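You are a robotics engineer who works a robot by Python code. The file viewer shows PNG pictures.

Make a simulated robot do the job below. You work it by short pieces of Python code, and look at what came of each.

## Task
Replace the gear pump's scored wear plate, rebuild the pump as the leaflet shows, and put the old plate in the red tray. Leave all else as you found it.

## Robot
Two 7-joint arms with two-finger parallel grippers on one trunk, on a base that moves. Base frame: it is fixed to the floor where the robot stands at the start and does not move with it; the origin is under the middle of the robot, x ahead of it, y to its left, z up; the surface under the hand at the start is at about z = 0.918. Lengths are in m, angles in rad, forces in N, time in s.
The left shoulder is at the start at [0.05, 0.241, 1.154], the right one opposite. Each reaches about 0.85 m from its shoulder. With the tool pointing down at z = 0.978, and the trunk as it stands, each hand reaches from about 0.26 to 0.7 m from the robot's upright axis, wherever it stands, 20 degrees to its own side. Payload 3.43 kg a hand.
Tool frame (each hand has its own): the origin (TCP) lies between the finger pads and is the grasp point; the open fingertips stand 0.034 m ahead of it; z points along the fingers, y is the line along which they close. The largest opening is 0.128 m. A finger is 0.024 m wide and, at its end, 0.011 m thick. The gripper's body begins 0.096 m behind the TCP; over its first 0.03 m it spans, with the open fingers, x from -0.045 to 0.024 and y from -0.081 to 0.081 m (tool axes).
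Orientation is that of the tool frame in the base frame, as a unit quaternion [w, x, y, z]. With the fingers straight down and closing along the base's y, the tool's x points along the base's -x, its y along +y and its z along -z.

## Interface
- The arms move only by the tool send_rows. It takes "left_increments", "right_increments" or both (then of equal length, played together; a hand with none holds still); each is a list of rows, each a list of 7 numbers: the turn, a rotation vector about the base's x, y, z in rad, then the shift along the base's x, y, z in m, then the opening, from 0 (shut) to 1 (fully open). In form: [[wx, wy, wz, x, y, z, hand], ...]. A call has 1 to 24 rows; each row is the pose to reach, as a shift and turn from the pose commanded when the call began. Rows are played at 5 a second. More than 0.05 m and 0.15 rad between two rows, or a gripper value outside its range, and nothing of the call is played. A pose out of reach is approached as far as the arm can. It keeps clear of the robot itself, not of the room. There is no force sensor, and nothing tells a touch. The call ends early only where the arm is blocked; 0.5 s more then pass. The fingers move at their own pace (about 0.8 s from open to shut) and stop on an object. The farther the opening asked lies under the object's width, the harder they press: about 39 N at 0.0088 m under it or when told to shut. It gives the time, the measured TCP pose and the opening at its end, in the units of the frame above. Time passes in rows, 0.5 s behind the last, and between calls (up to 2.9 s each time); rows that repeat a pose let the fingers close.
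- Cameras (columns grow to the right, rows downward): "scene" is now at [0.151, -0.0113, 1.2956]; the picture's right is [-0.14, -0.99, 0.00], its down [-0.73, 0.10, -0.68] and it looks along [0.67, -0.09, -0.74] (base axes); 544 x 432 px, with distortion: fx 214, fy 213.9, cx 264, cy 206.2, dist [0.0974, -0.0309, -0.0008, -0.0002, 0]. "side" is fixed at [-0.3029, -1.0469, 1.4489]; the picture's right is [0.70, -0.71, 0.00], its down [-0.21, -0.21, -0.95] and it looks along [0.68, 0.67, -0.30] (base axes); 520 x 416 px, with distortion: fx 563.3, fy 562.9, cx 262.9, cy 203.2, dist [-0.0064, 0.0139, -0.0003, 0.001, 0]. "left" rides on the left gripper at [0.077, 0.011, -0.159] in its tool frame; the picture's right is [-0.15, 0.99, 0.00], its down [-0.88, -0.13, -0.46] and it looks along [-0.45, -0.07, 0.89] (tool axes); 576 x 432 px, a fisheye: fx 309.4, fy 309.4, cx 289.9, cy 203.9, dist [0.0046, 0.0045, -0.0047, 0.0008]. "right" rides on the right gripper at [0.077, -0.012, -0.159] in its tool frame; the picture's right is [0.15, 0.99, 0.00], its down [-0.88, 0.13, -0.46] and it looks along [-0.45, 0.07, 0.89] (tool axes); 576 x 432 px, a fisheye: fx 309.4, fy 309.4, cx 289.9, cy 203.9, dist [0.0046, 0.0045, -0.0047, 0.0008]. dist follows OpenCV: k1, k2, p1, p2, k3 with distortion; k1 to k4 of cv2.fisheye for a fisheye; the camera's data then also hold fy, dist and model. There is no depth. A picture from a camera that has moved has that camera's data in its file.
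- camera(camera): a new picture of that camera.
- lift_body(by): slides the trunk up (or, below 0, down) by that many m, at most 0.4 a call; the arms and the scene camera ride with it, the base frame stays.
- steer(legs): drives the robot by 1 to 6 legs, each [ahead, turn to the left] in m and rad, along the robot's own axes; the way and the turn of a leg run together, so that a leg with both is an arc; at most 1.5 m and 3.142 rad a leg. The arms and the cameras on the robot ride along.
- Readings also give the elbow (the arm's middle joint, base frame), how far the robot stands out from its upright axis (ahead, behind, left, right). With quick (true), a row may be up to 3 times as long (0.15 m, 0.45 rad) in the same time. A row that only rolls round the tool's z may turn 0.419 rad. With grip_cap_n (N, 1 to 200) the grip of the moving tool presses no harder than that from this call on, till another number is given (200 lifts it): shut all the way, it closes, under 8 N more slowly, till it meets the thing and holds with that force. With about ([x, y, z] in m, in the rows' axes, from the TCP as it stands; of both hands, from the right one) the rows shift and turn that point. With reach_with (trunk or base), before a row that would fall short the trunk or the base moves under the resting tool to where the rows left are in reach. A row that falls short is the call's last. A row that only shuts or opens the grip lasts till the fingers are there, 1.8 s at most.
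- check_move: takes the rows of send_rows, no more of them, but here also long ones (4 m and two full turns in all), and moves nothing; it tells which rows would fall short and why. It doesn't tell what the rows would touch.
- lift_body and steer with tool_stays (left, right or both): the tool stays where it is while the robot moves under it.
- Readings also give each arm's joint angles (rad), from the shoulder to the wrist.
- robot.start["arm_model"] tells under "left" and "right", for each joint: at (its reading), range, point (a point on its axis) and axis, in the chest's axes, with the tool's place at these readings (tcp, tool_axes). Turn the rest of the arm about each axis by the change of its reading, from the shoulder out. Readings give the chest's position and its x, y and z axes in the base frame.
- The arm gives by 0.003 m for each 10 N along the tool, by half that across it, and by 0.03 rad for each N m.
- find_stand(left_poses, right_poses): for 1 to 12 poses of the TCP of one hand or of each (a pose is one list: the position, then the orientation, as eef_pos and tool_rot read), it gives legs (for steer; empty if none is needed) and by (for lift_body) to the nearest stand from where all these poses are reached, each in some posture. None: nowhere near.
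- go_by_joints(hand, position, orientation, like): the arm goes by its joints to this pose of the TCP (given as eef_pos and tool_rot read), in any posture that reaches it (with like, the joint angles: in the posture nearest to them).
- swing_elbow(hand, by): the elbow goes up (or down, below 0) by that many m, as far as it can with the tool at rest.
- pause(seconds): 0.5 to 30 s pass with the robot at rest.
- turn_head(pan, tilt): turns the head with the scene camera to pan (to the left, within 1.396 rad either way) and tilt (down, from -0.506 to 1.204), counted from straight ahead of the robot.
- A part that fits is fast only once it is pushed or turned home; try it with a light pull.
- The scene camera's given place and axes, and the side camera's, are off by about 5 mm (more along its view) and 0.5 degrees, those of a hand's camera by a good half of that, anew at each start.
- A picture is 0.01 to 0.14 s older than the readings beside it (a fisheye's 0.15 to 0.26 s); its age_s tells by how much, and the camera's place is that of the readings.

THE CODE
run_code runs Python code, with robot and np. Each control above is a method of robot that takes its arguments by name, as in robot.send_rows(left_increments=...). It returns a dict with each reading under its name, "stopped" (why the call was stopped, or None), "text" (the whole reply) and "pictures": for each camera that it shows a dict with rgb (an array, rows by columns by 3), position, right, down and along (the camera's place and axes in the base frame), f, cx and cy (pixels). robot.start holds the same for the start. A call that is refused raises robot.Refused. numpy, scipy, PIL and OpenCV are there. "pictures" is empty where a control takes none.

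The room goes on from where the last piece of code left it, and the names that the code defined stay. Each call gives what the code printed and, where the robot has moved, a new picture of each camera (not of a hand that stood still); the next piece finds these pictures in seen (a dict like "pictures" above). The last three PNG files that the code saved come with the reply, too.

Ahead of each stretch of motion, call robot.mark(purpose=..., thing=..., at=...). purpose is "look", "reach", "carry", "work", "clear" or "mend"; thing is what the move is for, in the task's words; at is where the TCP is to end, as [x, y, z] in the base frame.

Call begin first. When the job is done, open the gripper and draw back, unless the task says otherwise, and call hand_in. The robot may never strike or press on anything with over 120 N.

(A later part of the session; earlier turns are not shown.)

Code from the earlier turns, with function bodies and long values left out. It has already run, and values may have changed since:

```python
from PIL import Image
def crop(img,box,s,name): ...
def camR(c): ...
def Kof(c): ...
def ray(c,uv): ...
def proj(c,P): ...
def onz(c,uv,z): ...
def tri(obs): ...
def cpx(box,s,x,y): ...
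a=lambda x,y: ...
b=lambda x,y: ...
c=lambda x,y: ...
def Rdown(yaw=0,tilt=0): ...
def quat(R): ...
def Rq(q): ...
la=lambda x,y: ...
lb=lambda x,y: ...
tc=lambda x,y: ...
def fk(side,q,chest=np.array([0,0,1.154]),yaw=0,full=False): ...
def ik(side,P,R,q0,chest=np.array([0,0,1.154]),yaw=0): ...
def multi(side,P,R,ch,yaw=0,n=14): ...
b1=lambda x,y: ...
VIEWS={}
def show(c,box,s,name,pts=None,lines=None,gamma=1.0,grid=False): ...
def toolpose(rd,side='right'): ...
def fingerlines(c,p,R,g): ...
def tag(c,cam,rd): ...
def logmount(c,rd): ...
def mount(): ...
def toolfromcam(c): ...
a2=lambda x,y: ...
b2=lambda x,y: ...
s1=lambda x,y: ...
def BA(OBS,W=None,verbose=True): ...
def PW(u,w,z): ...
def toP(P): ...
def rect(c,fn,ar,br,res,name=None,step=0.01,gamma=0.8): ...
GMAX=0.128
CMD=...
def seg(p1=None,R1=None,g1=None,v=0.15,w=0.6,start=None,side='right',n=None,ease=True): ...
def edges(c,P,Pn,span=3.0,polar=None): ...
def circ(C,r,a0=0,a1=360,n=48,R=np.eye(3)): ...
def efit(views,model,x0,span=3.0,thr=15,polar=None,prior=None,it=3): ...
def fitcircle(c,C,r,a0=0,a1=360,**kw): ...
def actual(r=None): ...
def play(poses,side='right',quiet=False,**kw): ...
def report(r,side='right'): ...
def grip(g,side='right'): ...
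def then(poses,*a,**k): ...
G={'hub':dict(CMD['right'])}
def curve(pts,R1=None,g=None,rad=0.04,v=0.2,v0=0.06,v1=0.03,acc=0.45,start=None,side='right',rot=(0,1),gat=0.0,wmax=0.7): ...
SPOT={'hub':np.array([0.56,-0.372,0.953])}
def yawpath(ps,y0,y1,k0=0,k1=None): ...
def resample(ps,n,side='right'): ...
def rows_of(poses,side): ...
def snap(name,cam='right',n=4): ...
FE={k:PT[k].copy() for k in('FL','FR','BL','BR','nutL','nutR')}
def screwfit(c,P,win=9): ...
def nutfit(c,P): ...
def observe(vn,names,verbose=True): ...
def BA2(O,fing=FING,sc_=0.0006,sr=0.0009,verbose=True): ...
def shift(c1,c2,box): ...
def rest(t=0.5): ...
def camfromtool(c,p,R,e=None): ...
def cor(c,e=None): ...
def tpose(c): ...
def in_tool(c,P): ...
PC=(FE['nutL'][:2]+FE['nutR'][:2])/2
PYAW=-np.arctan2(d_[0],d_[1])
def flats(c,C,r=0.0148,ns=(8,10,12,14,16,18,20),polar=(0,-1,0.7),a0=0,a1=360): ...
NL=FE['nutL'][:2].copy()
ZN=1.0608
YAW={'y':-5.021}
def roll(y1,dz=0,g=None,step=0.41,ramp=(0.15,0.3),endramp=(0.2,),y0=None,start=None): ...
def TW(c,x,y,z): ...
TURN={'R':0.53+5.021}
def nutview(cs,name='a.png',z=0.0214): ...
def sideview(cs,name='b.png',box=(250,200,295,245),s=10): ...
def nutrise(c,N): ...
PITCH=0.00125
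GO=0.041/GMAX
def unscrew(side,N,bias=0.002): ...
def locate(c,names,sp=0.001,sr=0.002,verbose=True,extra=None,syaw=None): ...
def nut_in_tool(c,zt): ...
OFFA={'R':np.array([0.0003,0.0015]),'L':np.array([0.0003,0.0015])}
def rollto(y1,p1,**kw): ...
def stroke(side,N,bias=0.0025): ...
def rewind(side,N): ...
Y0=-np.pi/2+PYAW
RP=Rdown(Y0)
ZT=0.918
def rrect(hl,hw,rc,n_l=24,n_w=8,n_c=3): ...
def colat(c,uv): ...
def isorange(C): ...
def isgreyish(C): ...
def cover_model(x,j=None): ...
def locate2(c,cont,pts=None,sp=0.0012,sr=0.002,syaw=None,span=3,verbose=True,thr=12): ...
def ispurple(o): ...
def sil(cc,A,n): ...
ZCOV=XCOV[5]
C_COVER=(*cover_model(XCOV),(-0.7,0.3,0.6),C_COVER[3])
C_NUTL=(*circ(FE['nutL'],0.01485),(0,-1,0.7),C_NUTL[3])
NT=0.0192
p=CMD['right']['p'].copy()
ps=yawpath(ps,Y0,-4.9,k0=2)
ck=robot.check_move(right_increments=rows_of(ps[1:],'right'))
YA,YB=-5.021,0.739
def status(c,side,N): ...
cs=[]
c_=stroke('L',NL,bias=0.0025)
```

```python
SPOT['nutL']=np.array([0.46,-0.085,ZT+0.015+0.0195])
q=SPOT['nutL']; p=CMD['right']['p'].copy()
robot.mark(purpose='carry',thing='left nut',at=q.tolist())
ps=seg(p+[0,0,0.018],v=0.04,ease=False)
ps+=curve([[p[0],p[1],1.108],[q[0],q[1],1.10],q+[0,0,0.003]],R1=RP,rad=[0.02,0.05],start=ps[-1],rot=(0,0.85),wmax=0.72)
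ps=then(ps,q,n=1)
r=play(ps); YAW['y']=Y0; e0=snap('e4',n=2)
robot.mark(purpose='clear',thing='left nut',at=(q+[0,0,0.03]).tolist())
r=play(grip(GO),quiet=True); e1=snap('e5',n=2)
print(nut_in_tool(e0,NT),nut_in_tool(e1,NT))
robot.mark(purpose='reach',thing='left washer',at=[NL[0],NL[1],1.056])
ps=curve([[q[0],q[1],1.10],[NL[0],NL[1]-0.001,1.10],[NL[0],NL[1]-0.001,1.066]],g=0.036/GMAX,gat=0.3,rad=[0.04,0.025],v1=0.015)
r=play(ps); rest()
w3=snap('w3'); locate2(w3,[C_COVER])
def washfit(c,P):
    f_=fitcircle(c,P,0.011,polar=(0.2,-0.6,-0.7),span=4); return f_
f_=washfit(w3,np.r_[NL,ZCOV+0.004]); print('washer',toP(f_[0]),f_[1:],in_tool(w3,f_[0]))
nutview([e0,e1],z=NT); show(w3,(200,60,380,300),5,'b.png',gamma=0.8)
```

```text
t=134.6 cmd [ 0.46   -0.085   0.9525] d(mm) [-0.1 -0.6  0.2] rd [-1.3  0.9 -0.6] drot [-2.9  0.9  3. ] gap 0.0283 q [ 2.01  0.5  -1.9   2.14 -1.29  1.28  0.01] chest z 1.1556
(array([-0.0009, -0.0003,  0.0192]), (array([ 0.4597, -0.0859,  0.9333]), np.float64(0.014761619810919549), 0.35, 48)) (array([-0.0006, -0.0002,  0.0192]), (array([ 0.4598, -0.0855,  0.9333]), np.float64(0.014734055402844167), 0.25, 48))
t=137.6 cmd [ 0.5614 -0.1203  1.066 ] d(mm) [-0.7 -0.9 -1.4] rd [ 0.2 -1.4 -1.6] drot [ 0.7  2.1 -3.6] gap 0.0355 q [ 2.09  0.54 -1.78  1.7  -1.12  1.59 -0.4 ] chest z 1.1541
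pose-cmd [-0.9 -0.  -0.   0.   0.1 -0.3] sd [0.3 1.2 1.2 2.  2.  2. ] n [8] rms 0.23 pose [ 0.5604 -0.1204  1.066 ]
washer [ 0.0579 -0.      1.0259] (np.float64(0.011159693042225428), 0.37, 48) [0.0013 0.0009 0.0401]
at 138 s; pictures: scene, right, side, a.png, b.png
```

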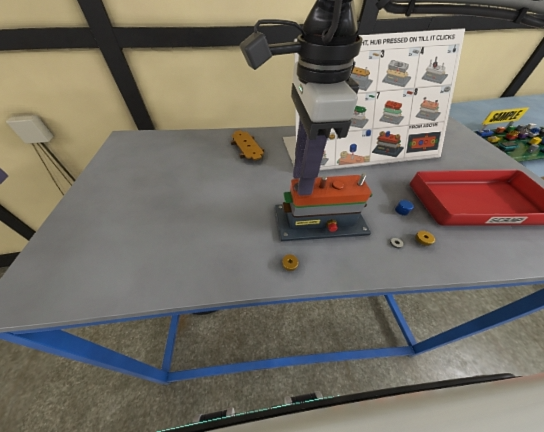

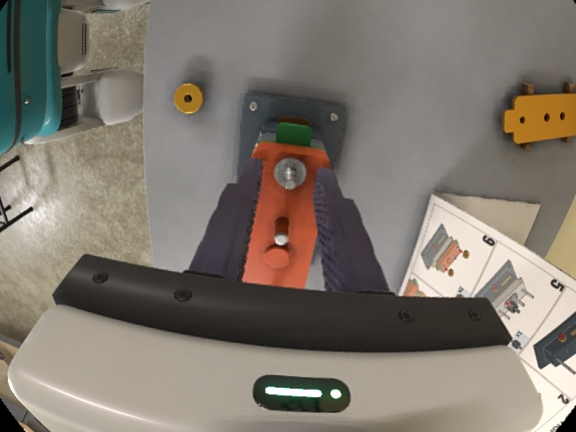

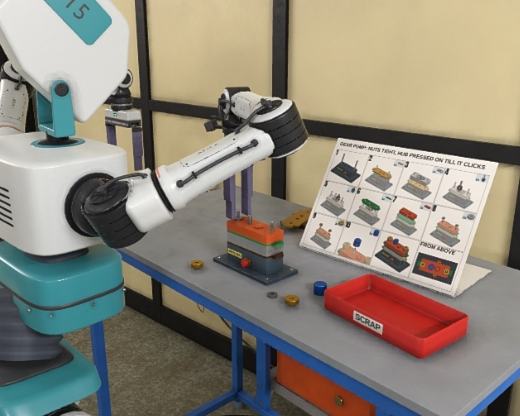

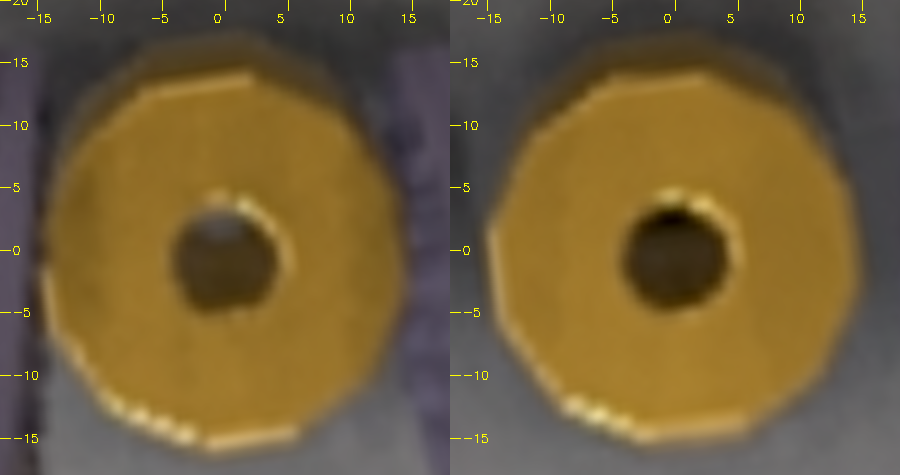

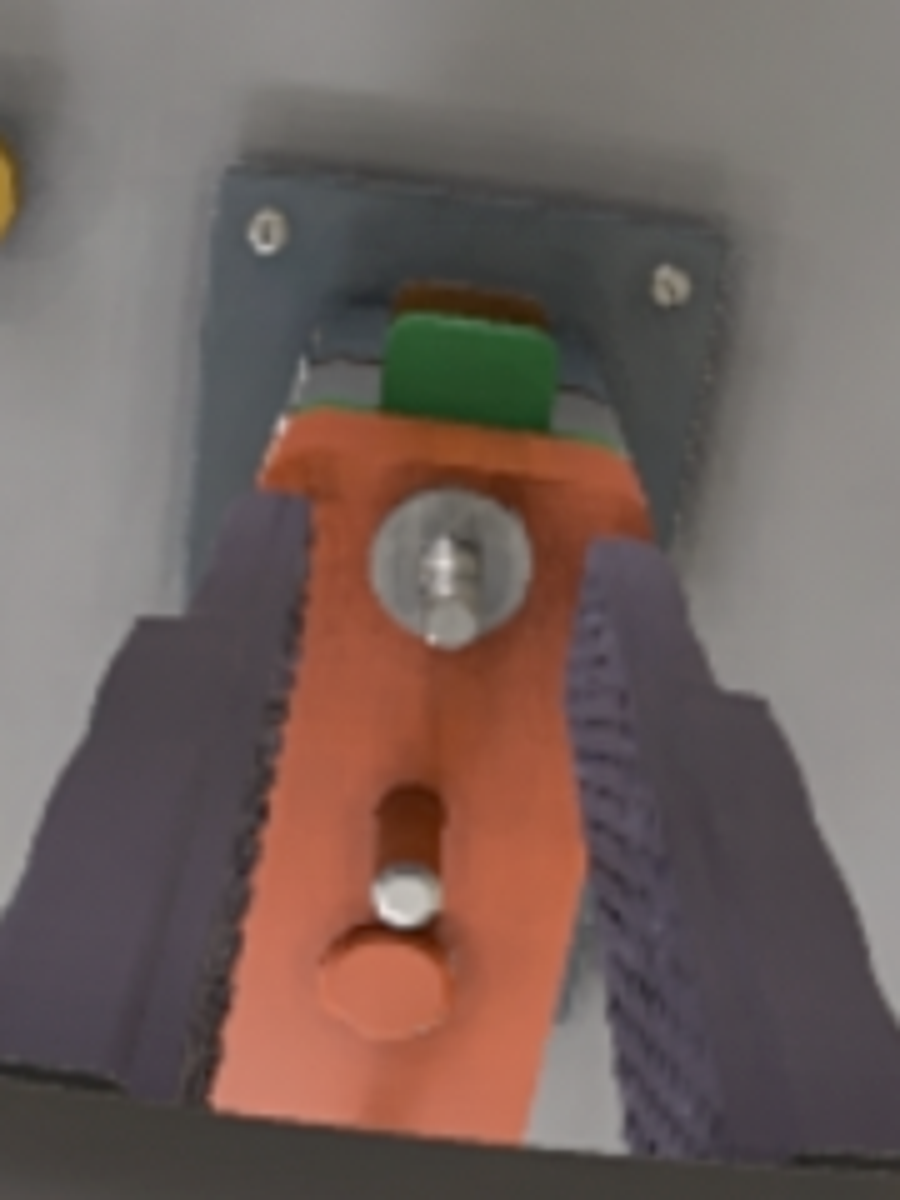

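```python
p=CMD['right']['p']+RP@np.array([0.001,0.0008,0]); p[2]=1.0556
ps=then(seg(p+[0,0,0.003],v=0.04,ease=False),p,n=1)
play(ps,quiet=True); r=play(grip(0)); w4=snap('w4',n=2); G['washL']=dict(CMD['right'])
assert 0.019<r['right_finger_gap']<0.023
SPOT['washL']=np.array([0.46,-0.135,ZT+0.0342]); q=SPOT['washL']
robot.mark(purpose='carry',thing='left washer',at=q.tolist())
ps=seg(p+[0,0,0.028],v=0.045,ease=False)
ps+=curve([[p[0],p[1],1.10],[q[0],q[1],1.095],q+[0,0,0.003]],rad=[0.015,0.045],start=ps[-1])
r=play(then(ps,q,n=1)); e0=snap('e6',n=2)
assert r['right_finger_gap']>0.018
robot.mark(purpose='clear',thing='left washer',at=(q+[0,0,0.03]).tolist())
play(grip(0.034/GMAX),quiet=True); e1=snap('e7',n=2); nutview([w4,e0,e1],z=0.030)
GW=0.074/GMAX
robot.mark(purpose='reach',thing='cover',at=[PC[0],PC[1],1.039])
ps=curve([[q[0],q[1],1.10],[PC[0],PC[1],1.10],[PC[0],PC[1],1.066]],g=GW,gat=0.3,rad=[0.045,0.025],v1=0.015)
r=play(ps); rest(); k0=snap('k0'); locate2(k0,[C_COVER],pts=['FL','BL']); show(k0,(190,20,390,300),4,'b.png',gamma=0.8)
```

```text
t=139.8 cmd [ 0.5622 -0.1194  1.0556] d(mm) [0.7 0.3 1.5] rd [ 0.2 -0.3  1.1] drot [ 1.9  0.9 -2.9] gap 0.021 q [ 2.08  0.54 -1.78  1.71 -1.14  1.57 -0.39] chest z 1.1541
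t=142.7 cmd [ 0.46   -0.135   0.9522] d(mm) [ 0.9 -1.5  0.2] rd [ 0.2  0.9 -0.3] drot [ 2.4 -0.  -2. ] gap 0.021 q [ 2.    0.69 -1.9   2.22 -1.33  1.34 -0.08] chest z 1.1548
t=145.6 cmd [ 0.5586 -0.1769  1.066 ] d(mm) [-0.   1.1  0. ] rd [-0.5  1.   0.1] drot [ 2.1  1.6 -1.3] gap 0.0737 q [ 2.1   0.7  -1.79  1.76 -1.15  1.62 -0.49] chest z 1.1545
pose-cmd [ 0.5  0.2  0.5 -0.7 -0.5 -2.7] sd [0.1 0.3 0.2 1.9 1.6 1. ] n [50] rms 0.48 pose [ 0.5591 -0.1767  1.0665]
at 146 s; pictures: scene, right, side, a.png, b.png
```

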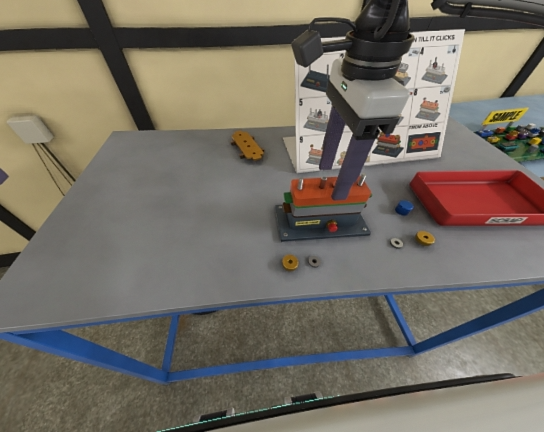

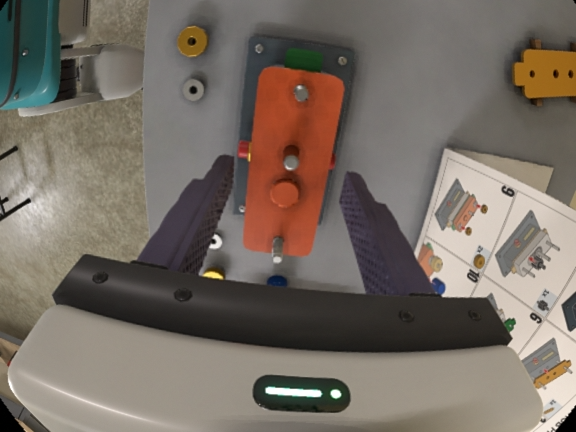

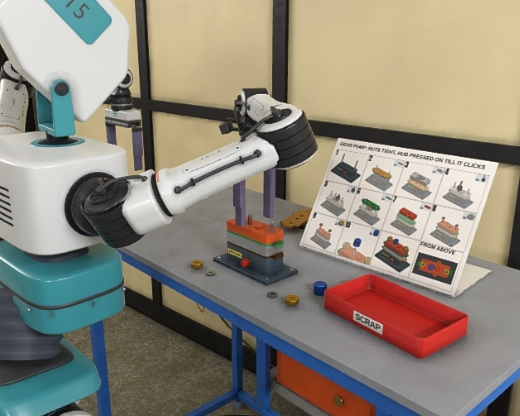

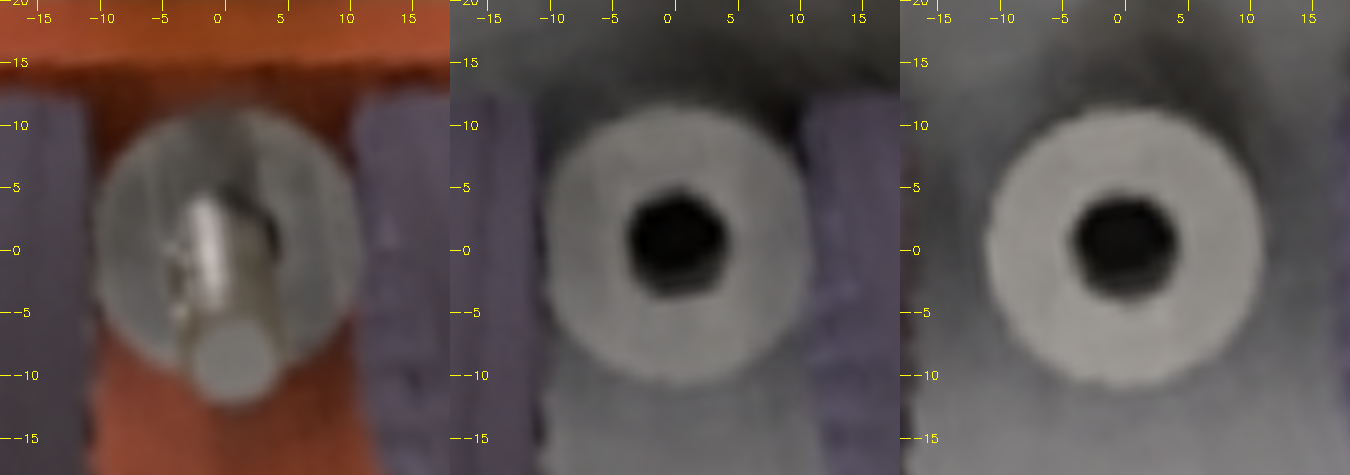

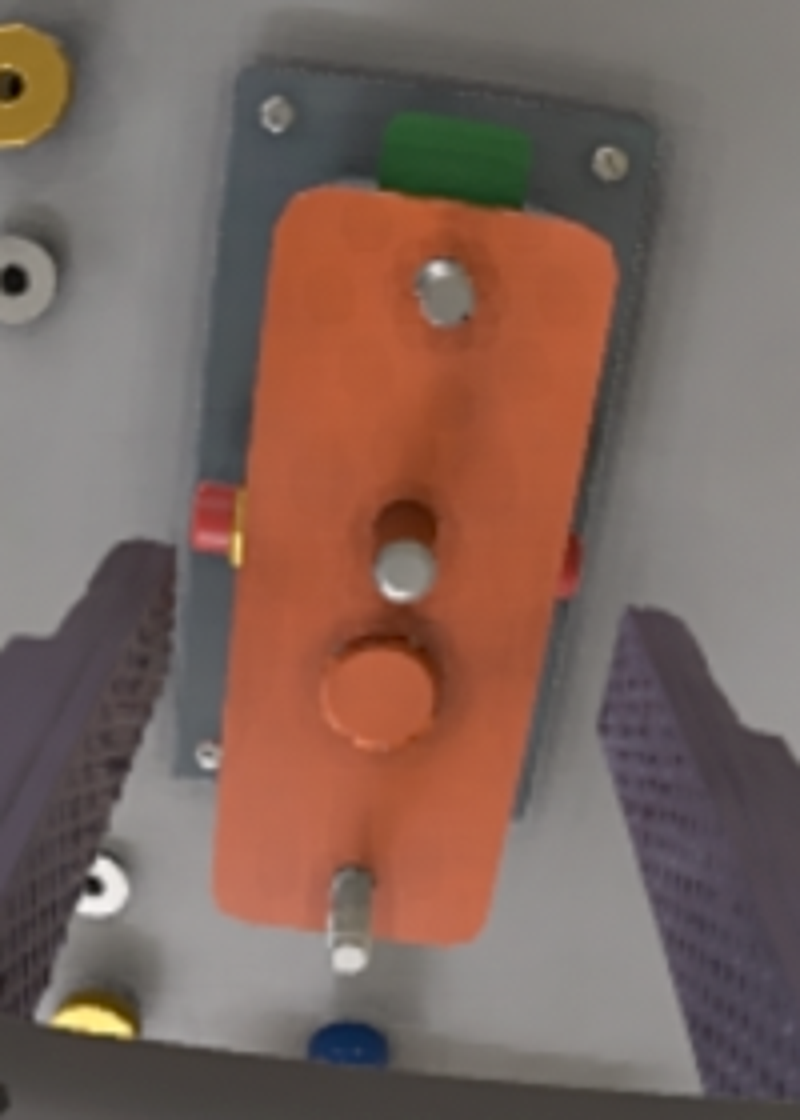

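```python
p=np.array([PC[0]-0.0004,PC[1]-0.0002,1.039])
play(seg(p,Rdown(Y0+0.002),v=0.07),quiet=True); r=play(grip(0)); k1=snap('k1'); locate2(k1,[C_COVER],pts=['FL','BL']); G['cover']=dict(CMD['right'])
robot.mark(purpose='carry',thing='cover',at=[0.66,0.03,0.955])
r=play(seg(p+[0,0,0.056],v=0.045)); k2=snap('k2'); 
show(k1,(190,20,390,300),4,'a.png',gamma=0.8);show(k2,(190,20,390,300),4,'b.png',gamma=0.8)
d13=snap('d13','side',4); show(d13,(200,180,310,290),9,'c.png',gamma=0.8)
```

```text
t=148.1 cmd [ 0.5582 -0.1771  1.039 ] d(mm) [-0.  -1.  -0.3] rd [-0.1  0.5  0.2] drot [1.9 0.8 3.4] gap 0.0553 q [ 2.06  0.71 -1.8   1.81 -1.2   1.57 -0.48] chest z 1.1545
pose-cmd [ 0.6 -0.2 -0.4 -0.8  6.   2.6] sd [0.1 0.2 0.2 1.9 1.8 1. ] n [43] rms 0.87 pose [ 0.5589 -0.1773  1.0386]
t=150.1 cmd [ 0.5582 -0.1771  1.095 ] d(mm) [-0.8 -0.4 -2. ] rd [ 0.3 -0.5 -2. ] drot [1.5 0.  3.3] gap 0.0553 q [ 2.15  0.68 -1.77  1.72 -1.1   1.68 -0.51] chest z 1.1537
at 150 s; pictures: scene, right, side, a.png, b.png, c.png
```

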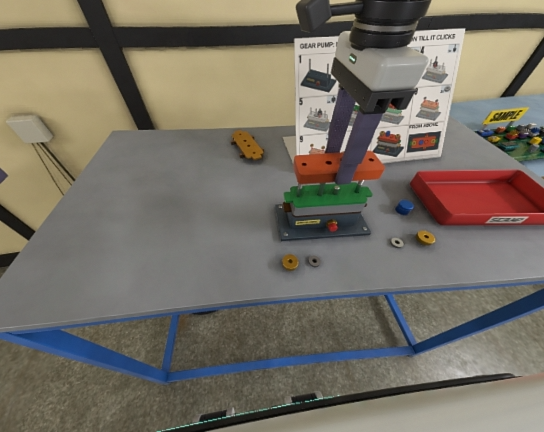

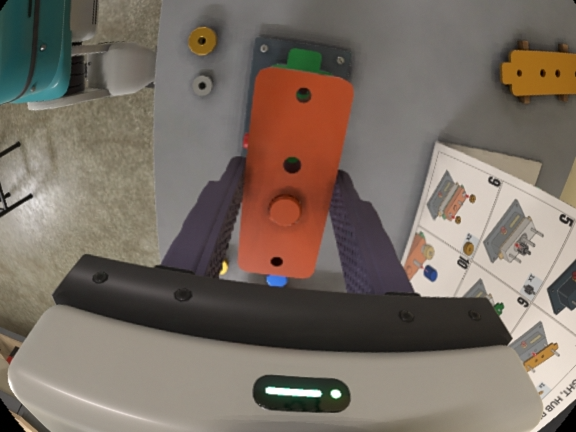

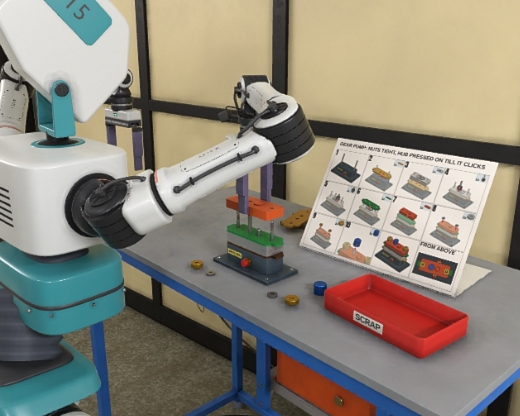

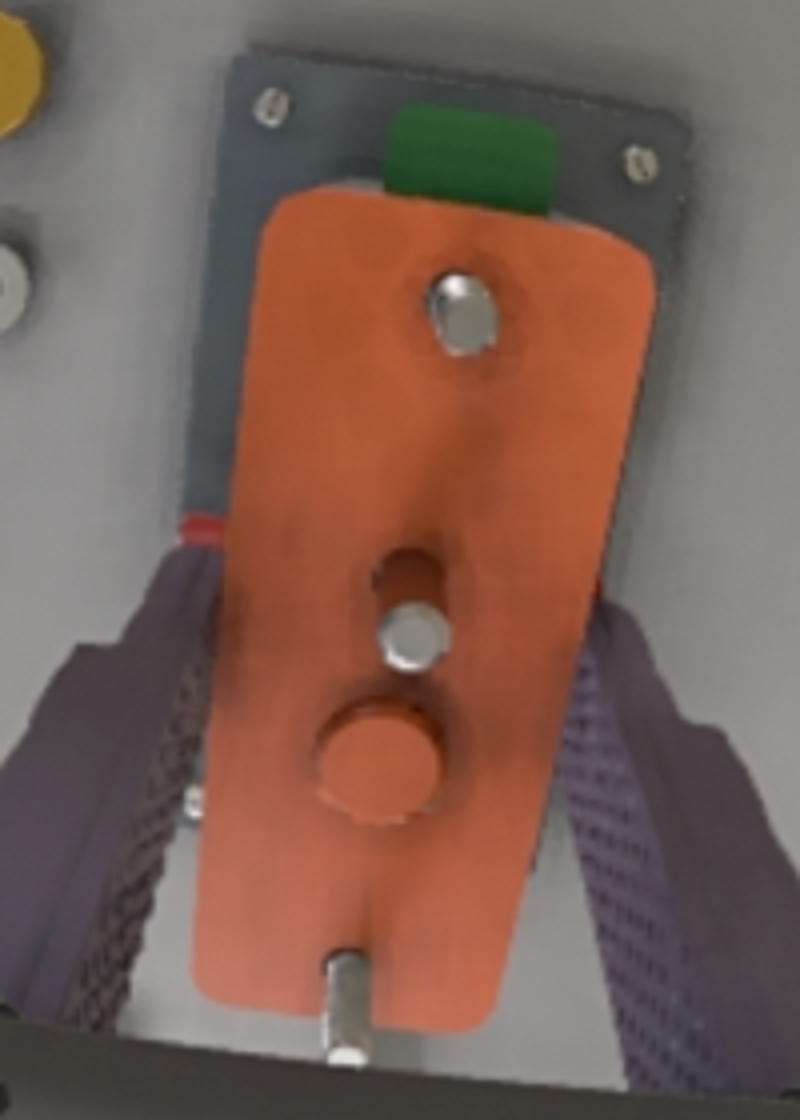

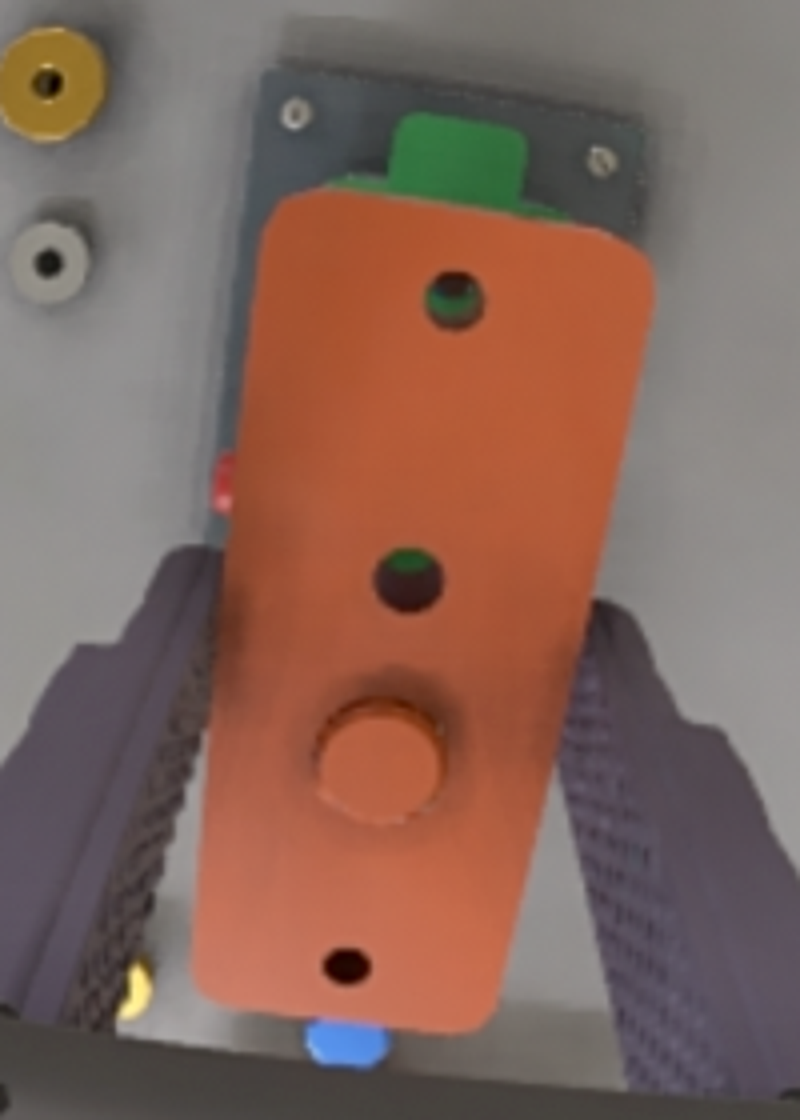

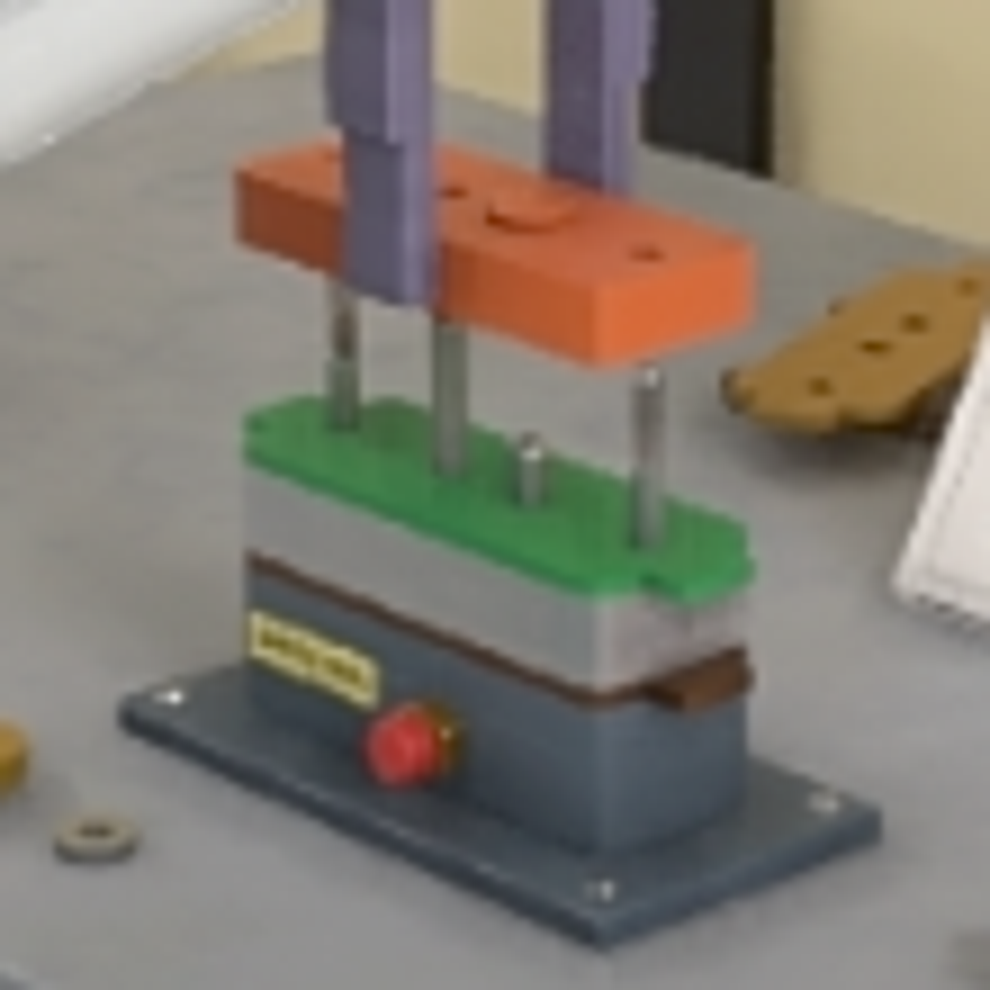

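```python
SPOT['cover']=np.array([0.66,0.035,0.9548]); q=SPOT['cover']; p=CMD['right']['p'].copy()
ps=curve([[p[0],p[1],1.112],[q[0],q[1],1.112],q+[0,0,0.004]],R1=RP,rad=[0.015,0.07],v=0.18)
r=play(then(ps,q,n=1)); k3=snap('k3')
robot.mark(purpose='clear',thing='cover',at=(q+[0,0,0.04]).tolist())
play(grip(GW),quiet=True); k4=snap('k4')
robot.mark(purpose='reach',thing='gasket',at=[PC[0],PC[1],1.033])
ps=curve([[q[0],q[1],1.10],[PC[0],PC[1],1.10],[PC[0],PC[1],1.046]],rad=[0.08,0.03],v1=0.015)
r=play(ps); rest(); g0=snap('g0'); locate(g0,['FL','BL'])
show(k4,(190,20,390,300),3,'a.png',gamma=0.8);show(g0,(190,20,390,300),4.5,'b.png',gamma=0.8)
print(shift(k3,k4,(270,80,330,220)))
```

```text
t=153.0 cmd [0.66   0.035  0.9548] d(mm) [ 0.9  0.3 -1.2] rd [ 1.1 -0.6  0.8] drot [ 1.9 -0.7 -2.5] gap 0.0553 q [ 1.8  -0.07 -1.86  0.94 -1.21  1.46 -0.56] chest z 1.154
t=156.6 cmd [ 0.5586 -0.1769  1.046 ] d(mm) [ 0.2  0.2 -0.1] rd [-0.   0.6  0. ] drot [-1.   1.4 -2.6] gap 0.0735 q [ 2.07  0.7  -1.8   1.8  -1.18  1.58 -0.47] chest z 1.1551
pose-cmd [ 0.2  0.  -1.8 -0.4  0.  -3.8] sd [0.3 0.3 0.7 2.  1.9 2.2] res [ 0.1 -0.2 -0.1  0.2]
[0.0485 0.5654]
at 157 s; pictures: scene, right, side, a.png, b.png
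```

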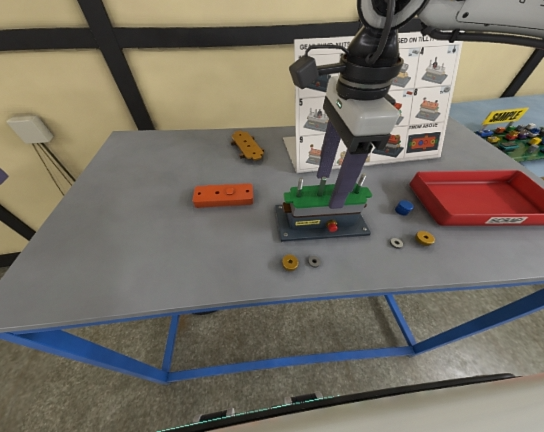

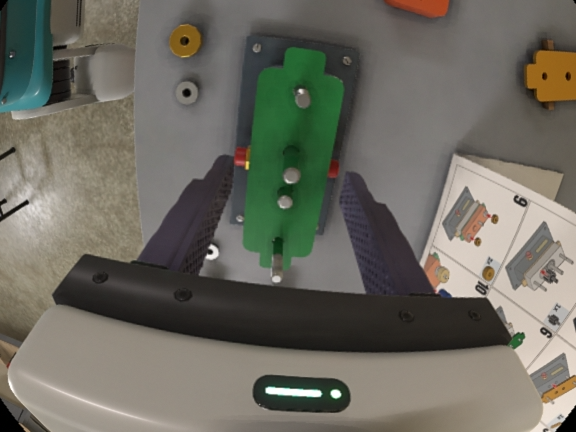

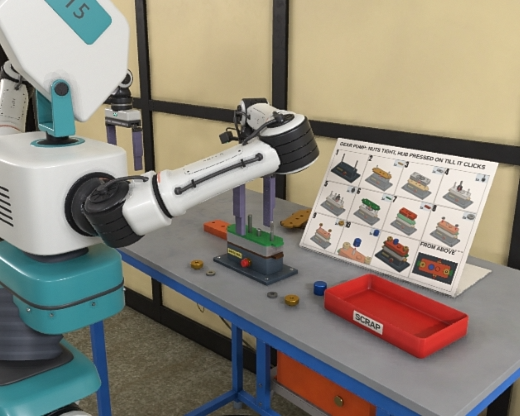

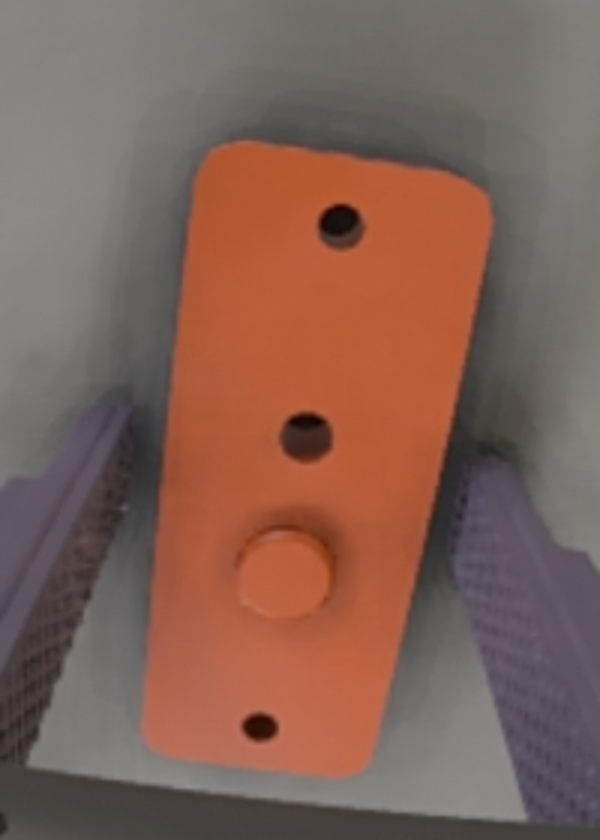

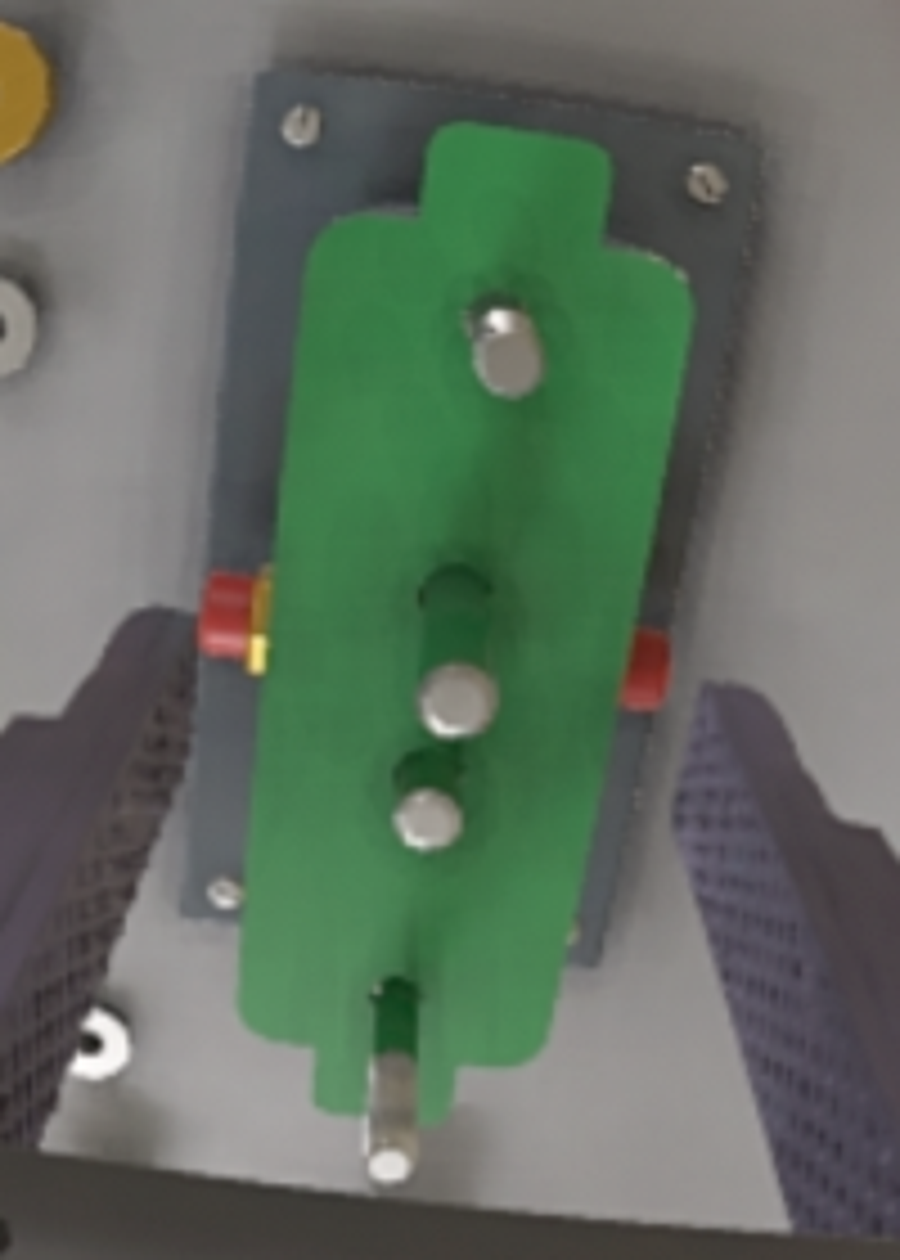

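```python
e3=VIEWS['e3']; e7=VIEWS['e7']
locate2(e3,[C_COVER],pts=['FR']); 
i1=rect(e3,lambda a,b:PW(a,-0.0278,b),(-0.01,-0.09),(1.03,0.95),0.0001,step=0.005)
Image.fromarray(i1).save('a.png')
cc=cor(e3)
def zprofile(c,us,w,zs):
    cc=cor(c); U,Z=np.meshgrid(us,zs); return colat(c,proj(cc,PW(U,w,Z).reshape(-1,3))).reshape(len(zs),len(us),3).mean(1)
zs=np.arange(0.960,1.026,0.0005); pr=zprofile(e3,np.linspace(-0.06,-0.03,30),-0.0278,zs)
g_=np.linalg.norm(pr[2:]-pr[:-2],axis=1)
for i in range(1,len(g_)-1):
    if g_[i]>g_[i-1] and g_[i]>=g_[i+1] and g_[i]>3: print(round(zs[i+1]+0.0005*0.5*(g_[i-1]-g_[i+1])/(g_[i-1]-2*g_[i]+g_[i+1]),4),g_[i].round(),pr[i-1].round(),pr[i+3].round())
def isgreen(C): return (C[:,1]>1.35*C[:,0])&(C[:,1]>1.25*C[:,2])
def plate_outline(hl=0.0705,hw=0.028,rc=0.008,tab=None):
    P,N=rrect(hl,hw,rc,n_l=30,n_w=16)
    if tab:
        m=~((np.abs(N[:,0])==1)&(np.abs(P[:,1])<tab[1]+0.002)); P,N=P[m],N[m]
        T=[];TN=[]
        for s in(1,-1):
            for t in np.linspace(-1,1,7): T.append([s*tab[0],t*(tab[1]-0.004)]);TN.append([s,0])
            for sw in(1,-1):
                for u in np.linspace(hl+0.003,tab[0]-0.004,3): T.append([s*u,sw*tab[1]]);TN.append([0,sw])
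        P=np.vstack([P,T]);N=np.vstack([N,TN])
    return P,N
def place(P,N,x,z=None):
    """x=(cx,cy,yaw,z) world; u axis = +y turned by yaw, w axis = +x turned by yaw"""
    c_,s_=np.cos(x[2]),np.sin(x[2]); U=np.array([-s_,c_,0]);W_=np.array([c_,s_,0]); O=np.array([x[0],x[1],x[3]])
    A=O+P[:,:1]*U+P[:,1:]*W_; return A,A+1e-4*(N[:,:1]*U+N[:,1:]*W_)
def fitpart(c,shape,x0,inside,polar,free=(0,1,2,3),span=4,sil_only=True,outok=None,thr=10):
    x=np.array(x0,float); free=list(free); cc=cor(c)
    for it in range(3):
        A,B=place(*shape(x),x); n_=(B-A)/1e-4; uv=proj(cc,A); d=proj(cc,B)-uv; d/=np.linalg.norm(d,axis=1)[:,None]
        e_,_,st=edges(cc,A,B,span if it==0 else 2,polar); o=colat(c,e_+2.2*d)
        m=inside(colat(c,e_-2.2*d))&~inside(o)&~ispurple(o)&(uv[:,1]>4)&(st>thr)&(o.max(1)>25)
        if sil_only: m&=((cc['position']-A)*n_).sum(1)<0.002
        if outok is not None: m&=outok(o,e_)
        def mod(y):
            xx=x.copy(); xx[free]=y; A,B=place(*shape(xx),xx); return A[m],B[m]
        x[free]=efit(c,mod,x[free],span=span if it==0 else 2,polar=polar,thr=thr,it=2)
    fitpart.E=efit.E[0][0]; return x,round(efit.rms,2),efit.n
for fr in ((0,1,2,3,6,7),(0,1,2,4,5,6,7),(0,1,2,3,4,6,7)):
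    print(fitpart(g0,lambda x:plate_outline(x[4],x[5],tab=(x[6],x[7])),[PC[0],PC[1],PYAW,1.002,0.0705,0.028,0.0855,0.013],isgreen,(0.7,-0.5,0.5),free=fr))
show(g0,(190,20,390,300),4.5,'b.png',gamma=0.8,pts=fitpart.E); print(g0['pose'][0])
```

```text
pose-cmd [-0.9 -0.2  0.7 -6.8  0.1 -0.3] sd [0.2 0.1 0.4 1.6 2.  1.9] n [11] rms 0.66 pose [ 0.4791 -0.3102  0.9529]
0.9681 19.0 [52. 53. 56.] [43. 34. 30.]
0.9727 38.0 [45. 34. 28.] [77. 73. 72.]
0.9971 31.0 [78. 85. 77.] [36. 79. 46.]
1.0018 40.0 [49. 75. 36.] [119.  60.  31.]
1.022 19.0 [121.  48.  23.] [138.  61.  33.]
Traceback (most recent call last):
  File "code53", line 39, in fitpart
    x[free]=efit(c,mod,x[free],span=span if it==0 else 2,polar=polar,thr=thr,it=2)
            ~~~~^^^^^^^^^^^^^^^^^^^^^^^^^^^^^^^^^^^^^^^^^^^^^^^^^^^^^^^^^^^^^^^^^^
  File "code19", line 39, in efit
    s=least_squares(f,x,loss='soft_l1',f_scale=0.3,x_scale=0.001); x=s.x
  File "code19", line 35, in f
    P=(model(x,j) if model.__code__.co_argcount-len(model.__defaults__ or ())==2 else model(x))[0]
                                                                                      ~~~~~^^^
  File "code53", line 38, in mod
    xx=x.copy(); xx[free]=y; A,B=place(*shape(xx),xx); return A[m],B[m]
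                                                              ~^^^
IndexError: boolean index did not match indexed array along axis 0; size of axis is 110 but size of corresponding boolean axis is 106
at 157 s; pictures: a.png
```

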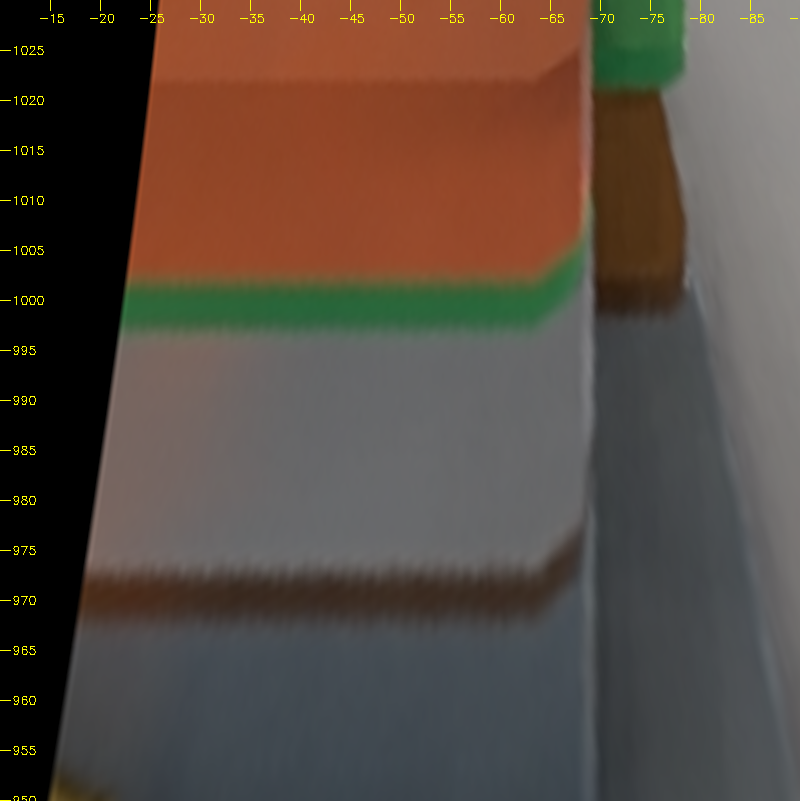

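```python
def plate_outline(hl=0.0705,hw=0.028,rc=0.008,tab=None):
    P,N=rrect(hl,hw,rc,n_l=30,n_w=16)
    if tab:
        P_,_=rrect(0.0705,0.028,0.008,n_l=30,n_w=16)
        m=~((np.abs(N[:,0])==1)&(np.abs(P_[:,1])<0.015)); P,N=P[m],N[m]
        T=[];TN=[]
        for s in(1,-1):
            for t in np.linspace(-1,1,7): T.append([s*tab[0],t*(tab[1]-0.004)]);TN.append([s,0])
            for sw in(1,-1):
                for u in np.linspace(hl+0.003,tab[0]-0.004,3): T.append([s*u,sw*tab[1]]);TN.append([0,sw])
        P=np.vstack([P,T]);N=np.vstack([N,TN])
    return P,N
for fr in ((0,1,2,3,6,7),(0,1,2,4,5,6,7),(0,1,2,3,4,6,7)):
    print(fitpart(g0,lambda x:plate_outline(x[4],x[5],tab=(x[6],x[7])),[PC[0],PC[1],PYAW,1.002,0.0705,0.028,0.0855,0.013],isgreen,(0.7,-0.5,0.5),free=fr))
show(g0,(190,20,390,300),4.5,'b.png',gamma=0.8,pts=fitpart.E); print(g0['pose'][0])
for k_ in (k0,k1,k2,k3,k4):
    p,R=tpose(k_); x,a_,b_=fitpart(k_,lambda x:plate_outline(),[p[0],p[1],PYAW,1.0219 if k_ is k0 else p[2]-0.017],isorange,(-0.7,0.3,0.6)); print((in_tool(k_,[x[0],x[1],x[3]])*1000).round(2),'yaw',round(x[2]-(np.arctan2(R[1,0],R[0,0])-np.pi/2),4),a_,b_)
```

```text
(array([ 0.5584, -0.1775, -0.0453,  0.9998,  0.0705,  0.028 ,  0.0859,  0.0129]), 0.31, 77)
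(array([ 0.5583, -0.1767, -0.0453,  1.002 ,  0.0698,  0.0277,  0.085 ,  0.0127]), 0.31, 77)
(array([ 0.5584, -0.1775, -0.0453,  0.9998,  0.0705,  0.028 ,  0.0859,  0.0129]), 0.31, 77)
[ 0.5588 -0.1769  1.0442]
[-0.2  -0.25 44.83] yaw 0.0035 0.17 67
[ 0.43  0.07 16.8 ] yaw -0.0043 0.22 56
[ 0.11  0.07 17.06] yaw -0.0034 0.24 61
[ 0.42  0.1  16.71] yaw -0.0039 0.16 62
[ 0.47  0.05 15.66] yaw -0.004 0.16 73
at 157 s; pictures: b.png
```

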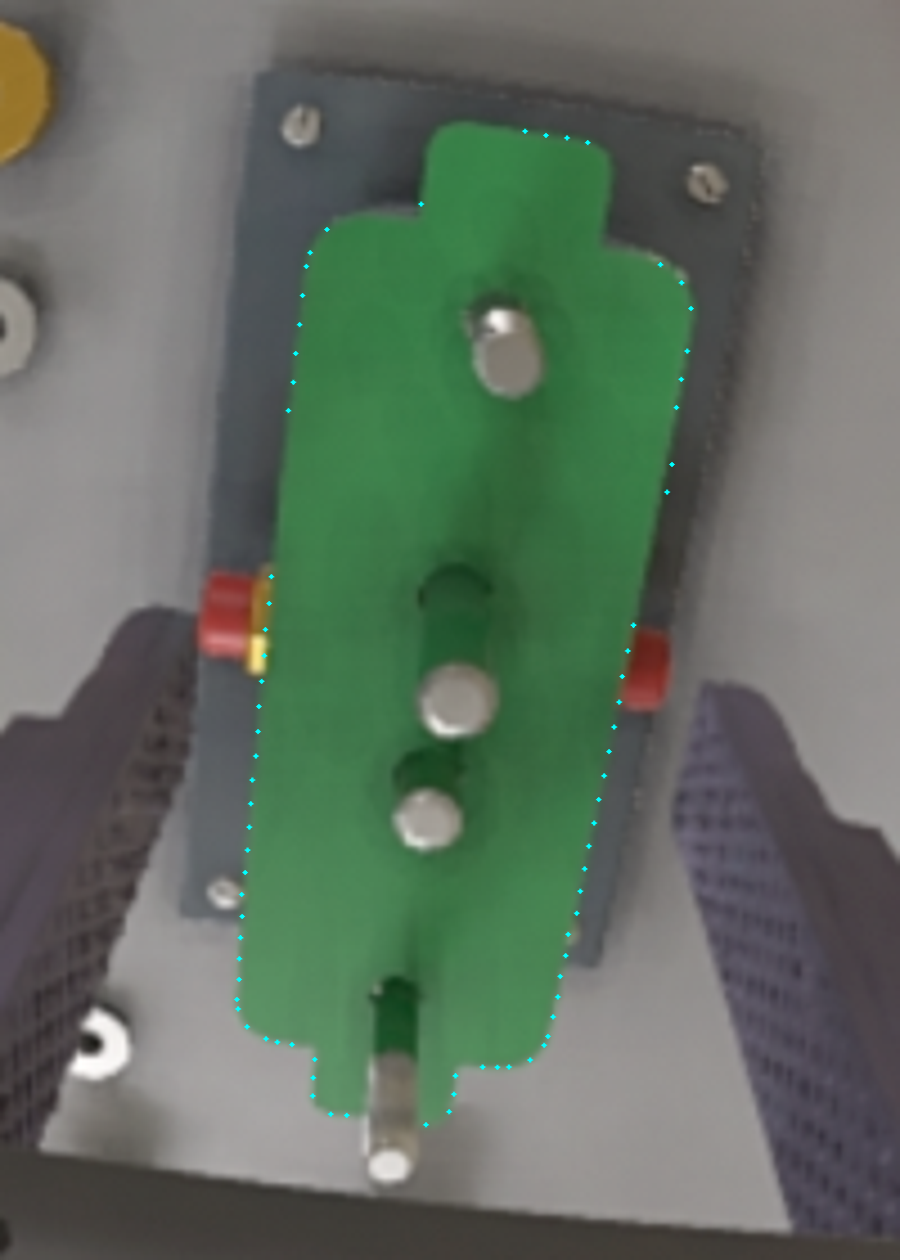

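```python
TAB=(0.0859,0.0129)
def part_in_tool(c,inside,polar,zt,tab=None,xy=(0,0),yaw=0,**kw):
    p,R=tpose(c); yw=np.arctan2(R[1,0],R[0,0])-np.pi/2; O=p+R@np.array([xy[0],xy[1],zt])
    x,a_,b_=fitpart(c,lambda x:plate_outline(tab=tab),[O[0],O[1],yw+yaw,O[2]],inside,polar,**kw); t=in_tool(c,[x[0],x[1],x[3]])
    print('in tool',(t*1000).round(2),'yaw %.1f mrad'%((x[2]-yw)*1000),'rms',a_,b_,'world',x); return t,x[2]-yw,x
PG=(0.7,-0.5,0.5); PO=(-0.7,0.3,0.6)
p=np.array([PC[0]-0.0003,PC[1],1.0322])
play(then(seg(p+[0,0,0.002],Rdown(Y0+0.002),v=0.04,ease=False),p,n=1)); g1=snap('g1'); t,_,_=part_in_tool(g1,isgreen,PG,0.030,TAB)
assert 0.0295<t[2]<0.0315
r=play(grip(0)); g2=snap('g2'); part_in_tool(g2,isgreen,PG,0.030,TAB); G['gasket']=dict(CMD['right'])
robot.mark(purpose='carry',thing='gasket',at=[0.57,0.04,0.953])
r=play(seg(p+[0,0,0.058],v=0.045)); g3=snap('g3'); part_in_tool(g3,isgreen,PG,0.030,TAB)
show(g3,(190,20,390,300),4,'b.png',gamma=0.8)
d14=snap('d14','side',4); show(d14,(200,180,310,290),9,'c.png',gamma=0.8)
```

```text
t=158.1 cmd [ 0.5583 -0.1769  1.0322] d(mm) [2.3 0.5 0.4] rd [-0.3  0.6 -0.4] drot [-1.4 -0.9  2.5] gap 0.0735 q [ 2.07  0.71 -1.84  1.81 -1.2   1.55 -0.48] chest z 1.1546
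in tool [ 0.27 -0.29 31.47] yaw -3.7 mrad rms 0.27 71 world [ 0.5581 -0.1766 -0.0487  1.0007]
t=159.3 cmd [ 0.5583 -0.1769  1.0322] d(mm) [ 0.8 -0.6 -1.1] rd [-0.2  0.5 -0.4] drot [ 0.3  1.1 -1.3] gap 0.0551 q [ 2.07  0.71 -1.84  1.81 -1.2   1.55 -0.47] chest z 1.1546
in tool [-0.29  0.11 31.41] yaw -4.6 mrad rms 0.33 73 world [ 0.5584 -0.1772 -0.0497  1.0008]
t=161.6 cmd [ 0.5583 -0.1769  1.0902] d(mm) [-0.8 -0.5 -0.2] rd [-1.   0.5  1.4] drot [-0.6 -2.  -2.5] gap 0.0551 q [ 2.14  0.68 -1.77  1.73 -1.11  1.67 -0.5 ] chest z 1.1546
in tool [ 0.02  0.09 31.17] yaw -4.6 mrad rms 0.27 89 world [ 0.5584 -0.1769 -0.0496  1.059 ]
at 162 s; pictures: scene, right, side, b.png, c.png
```

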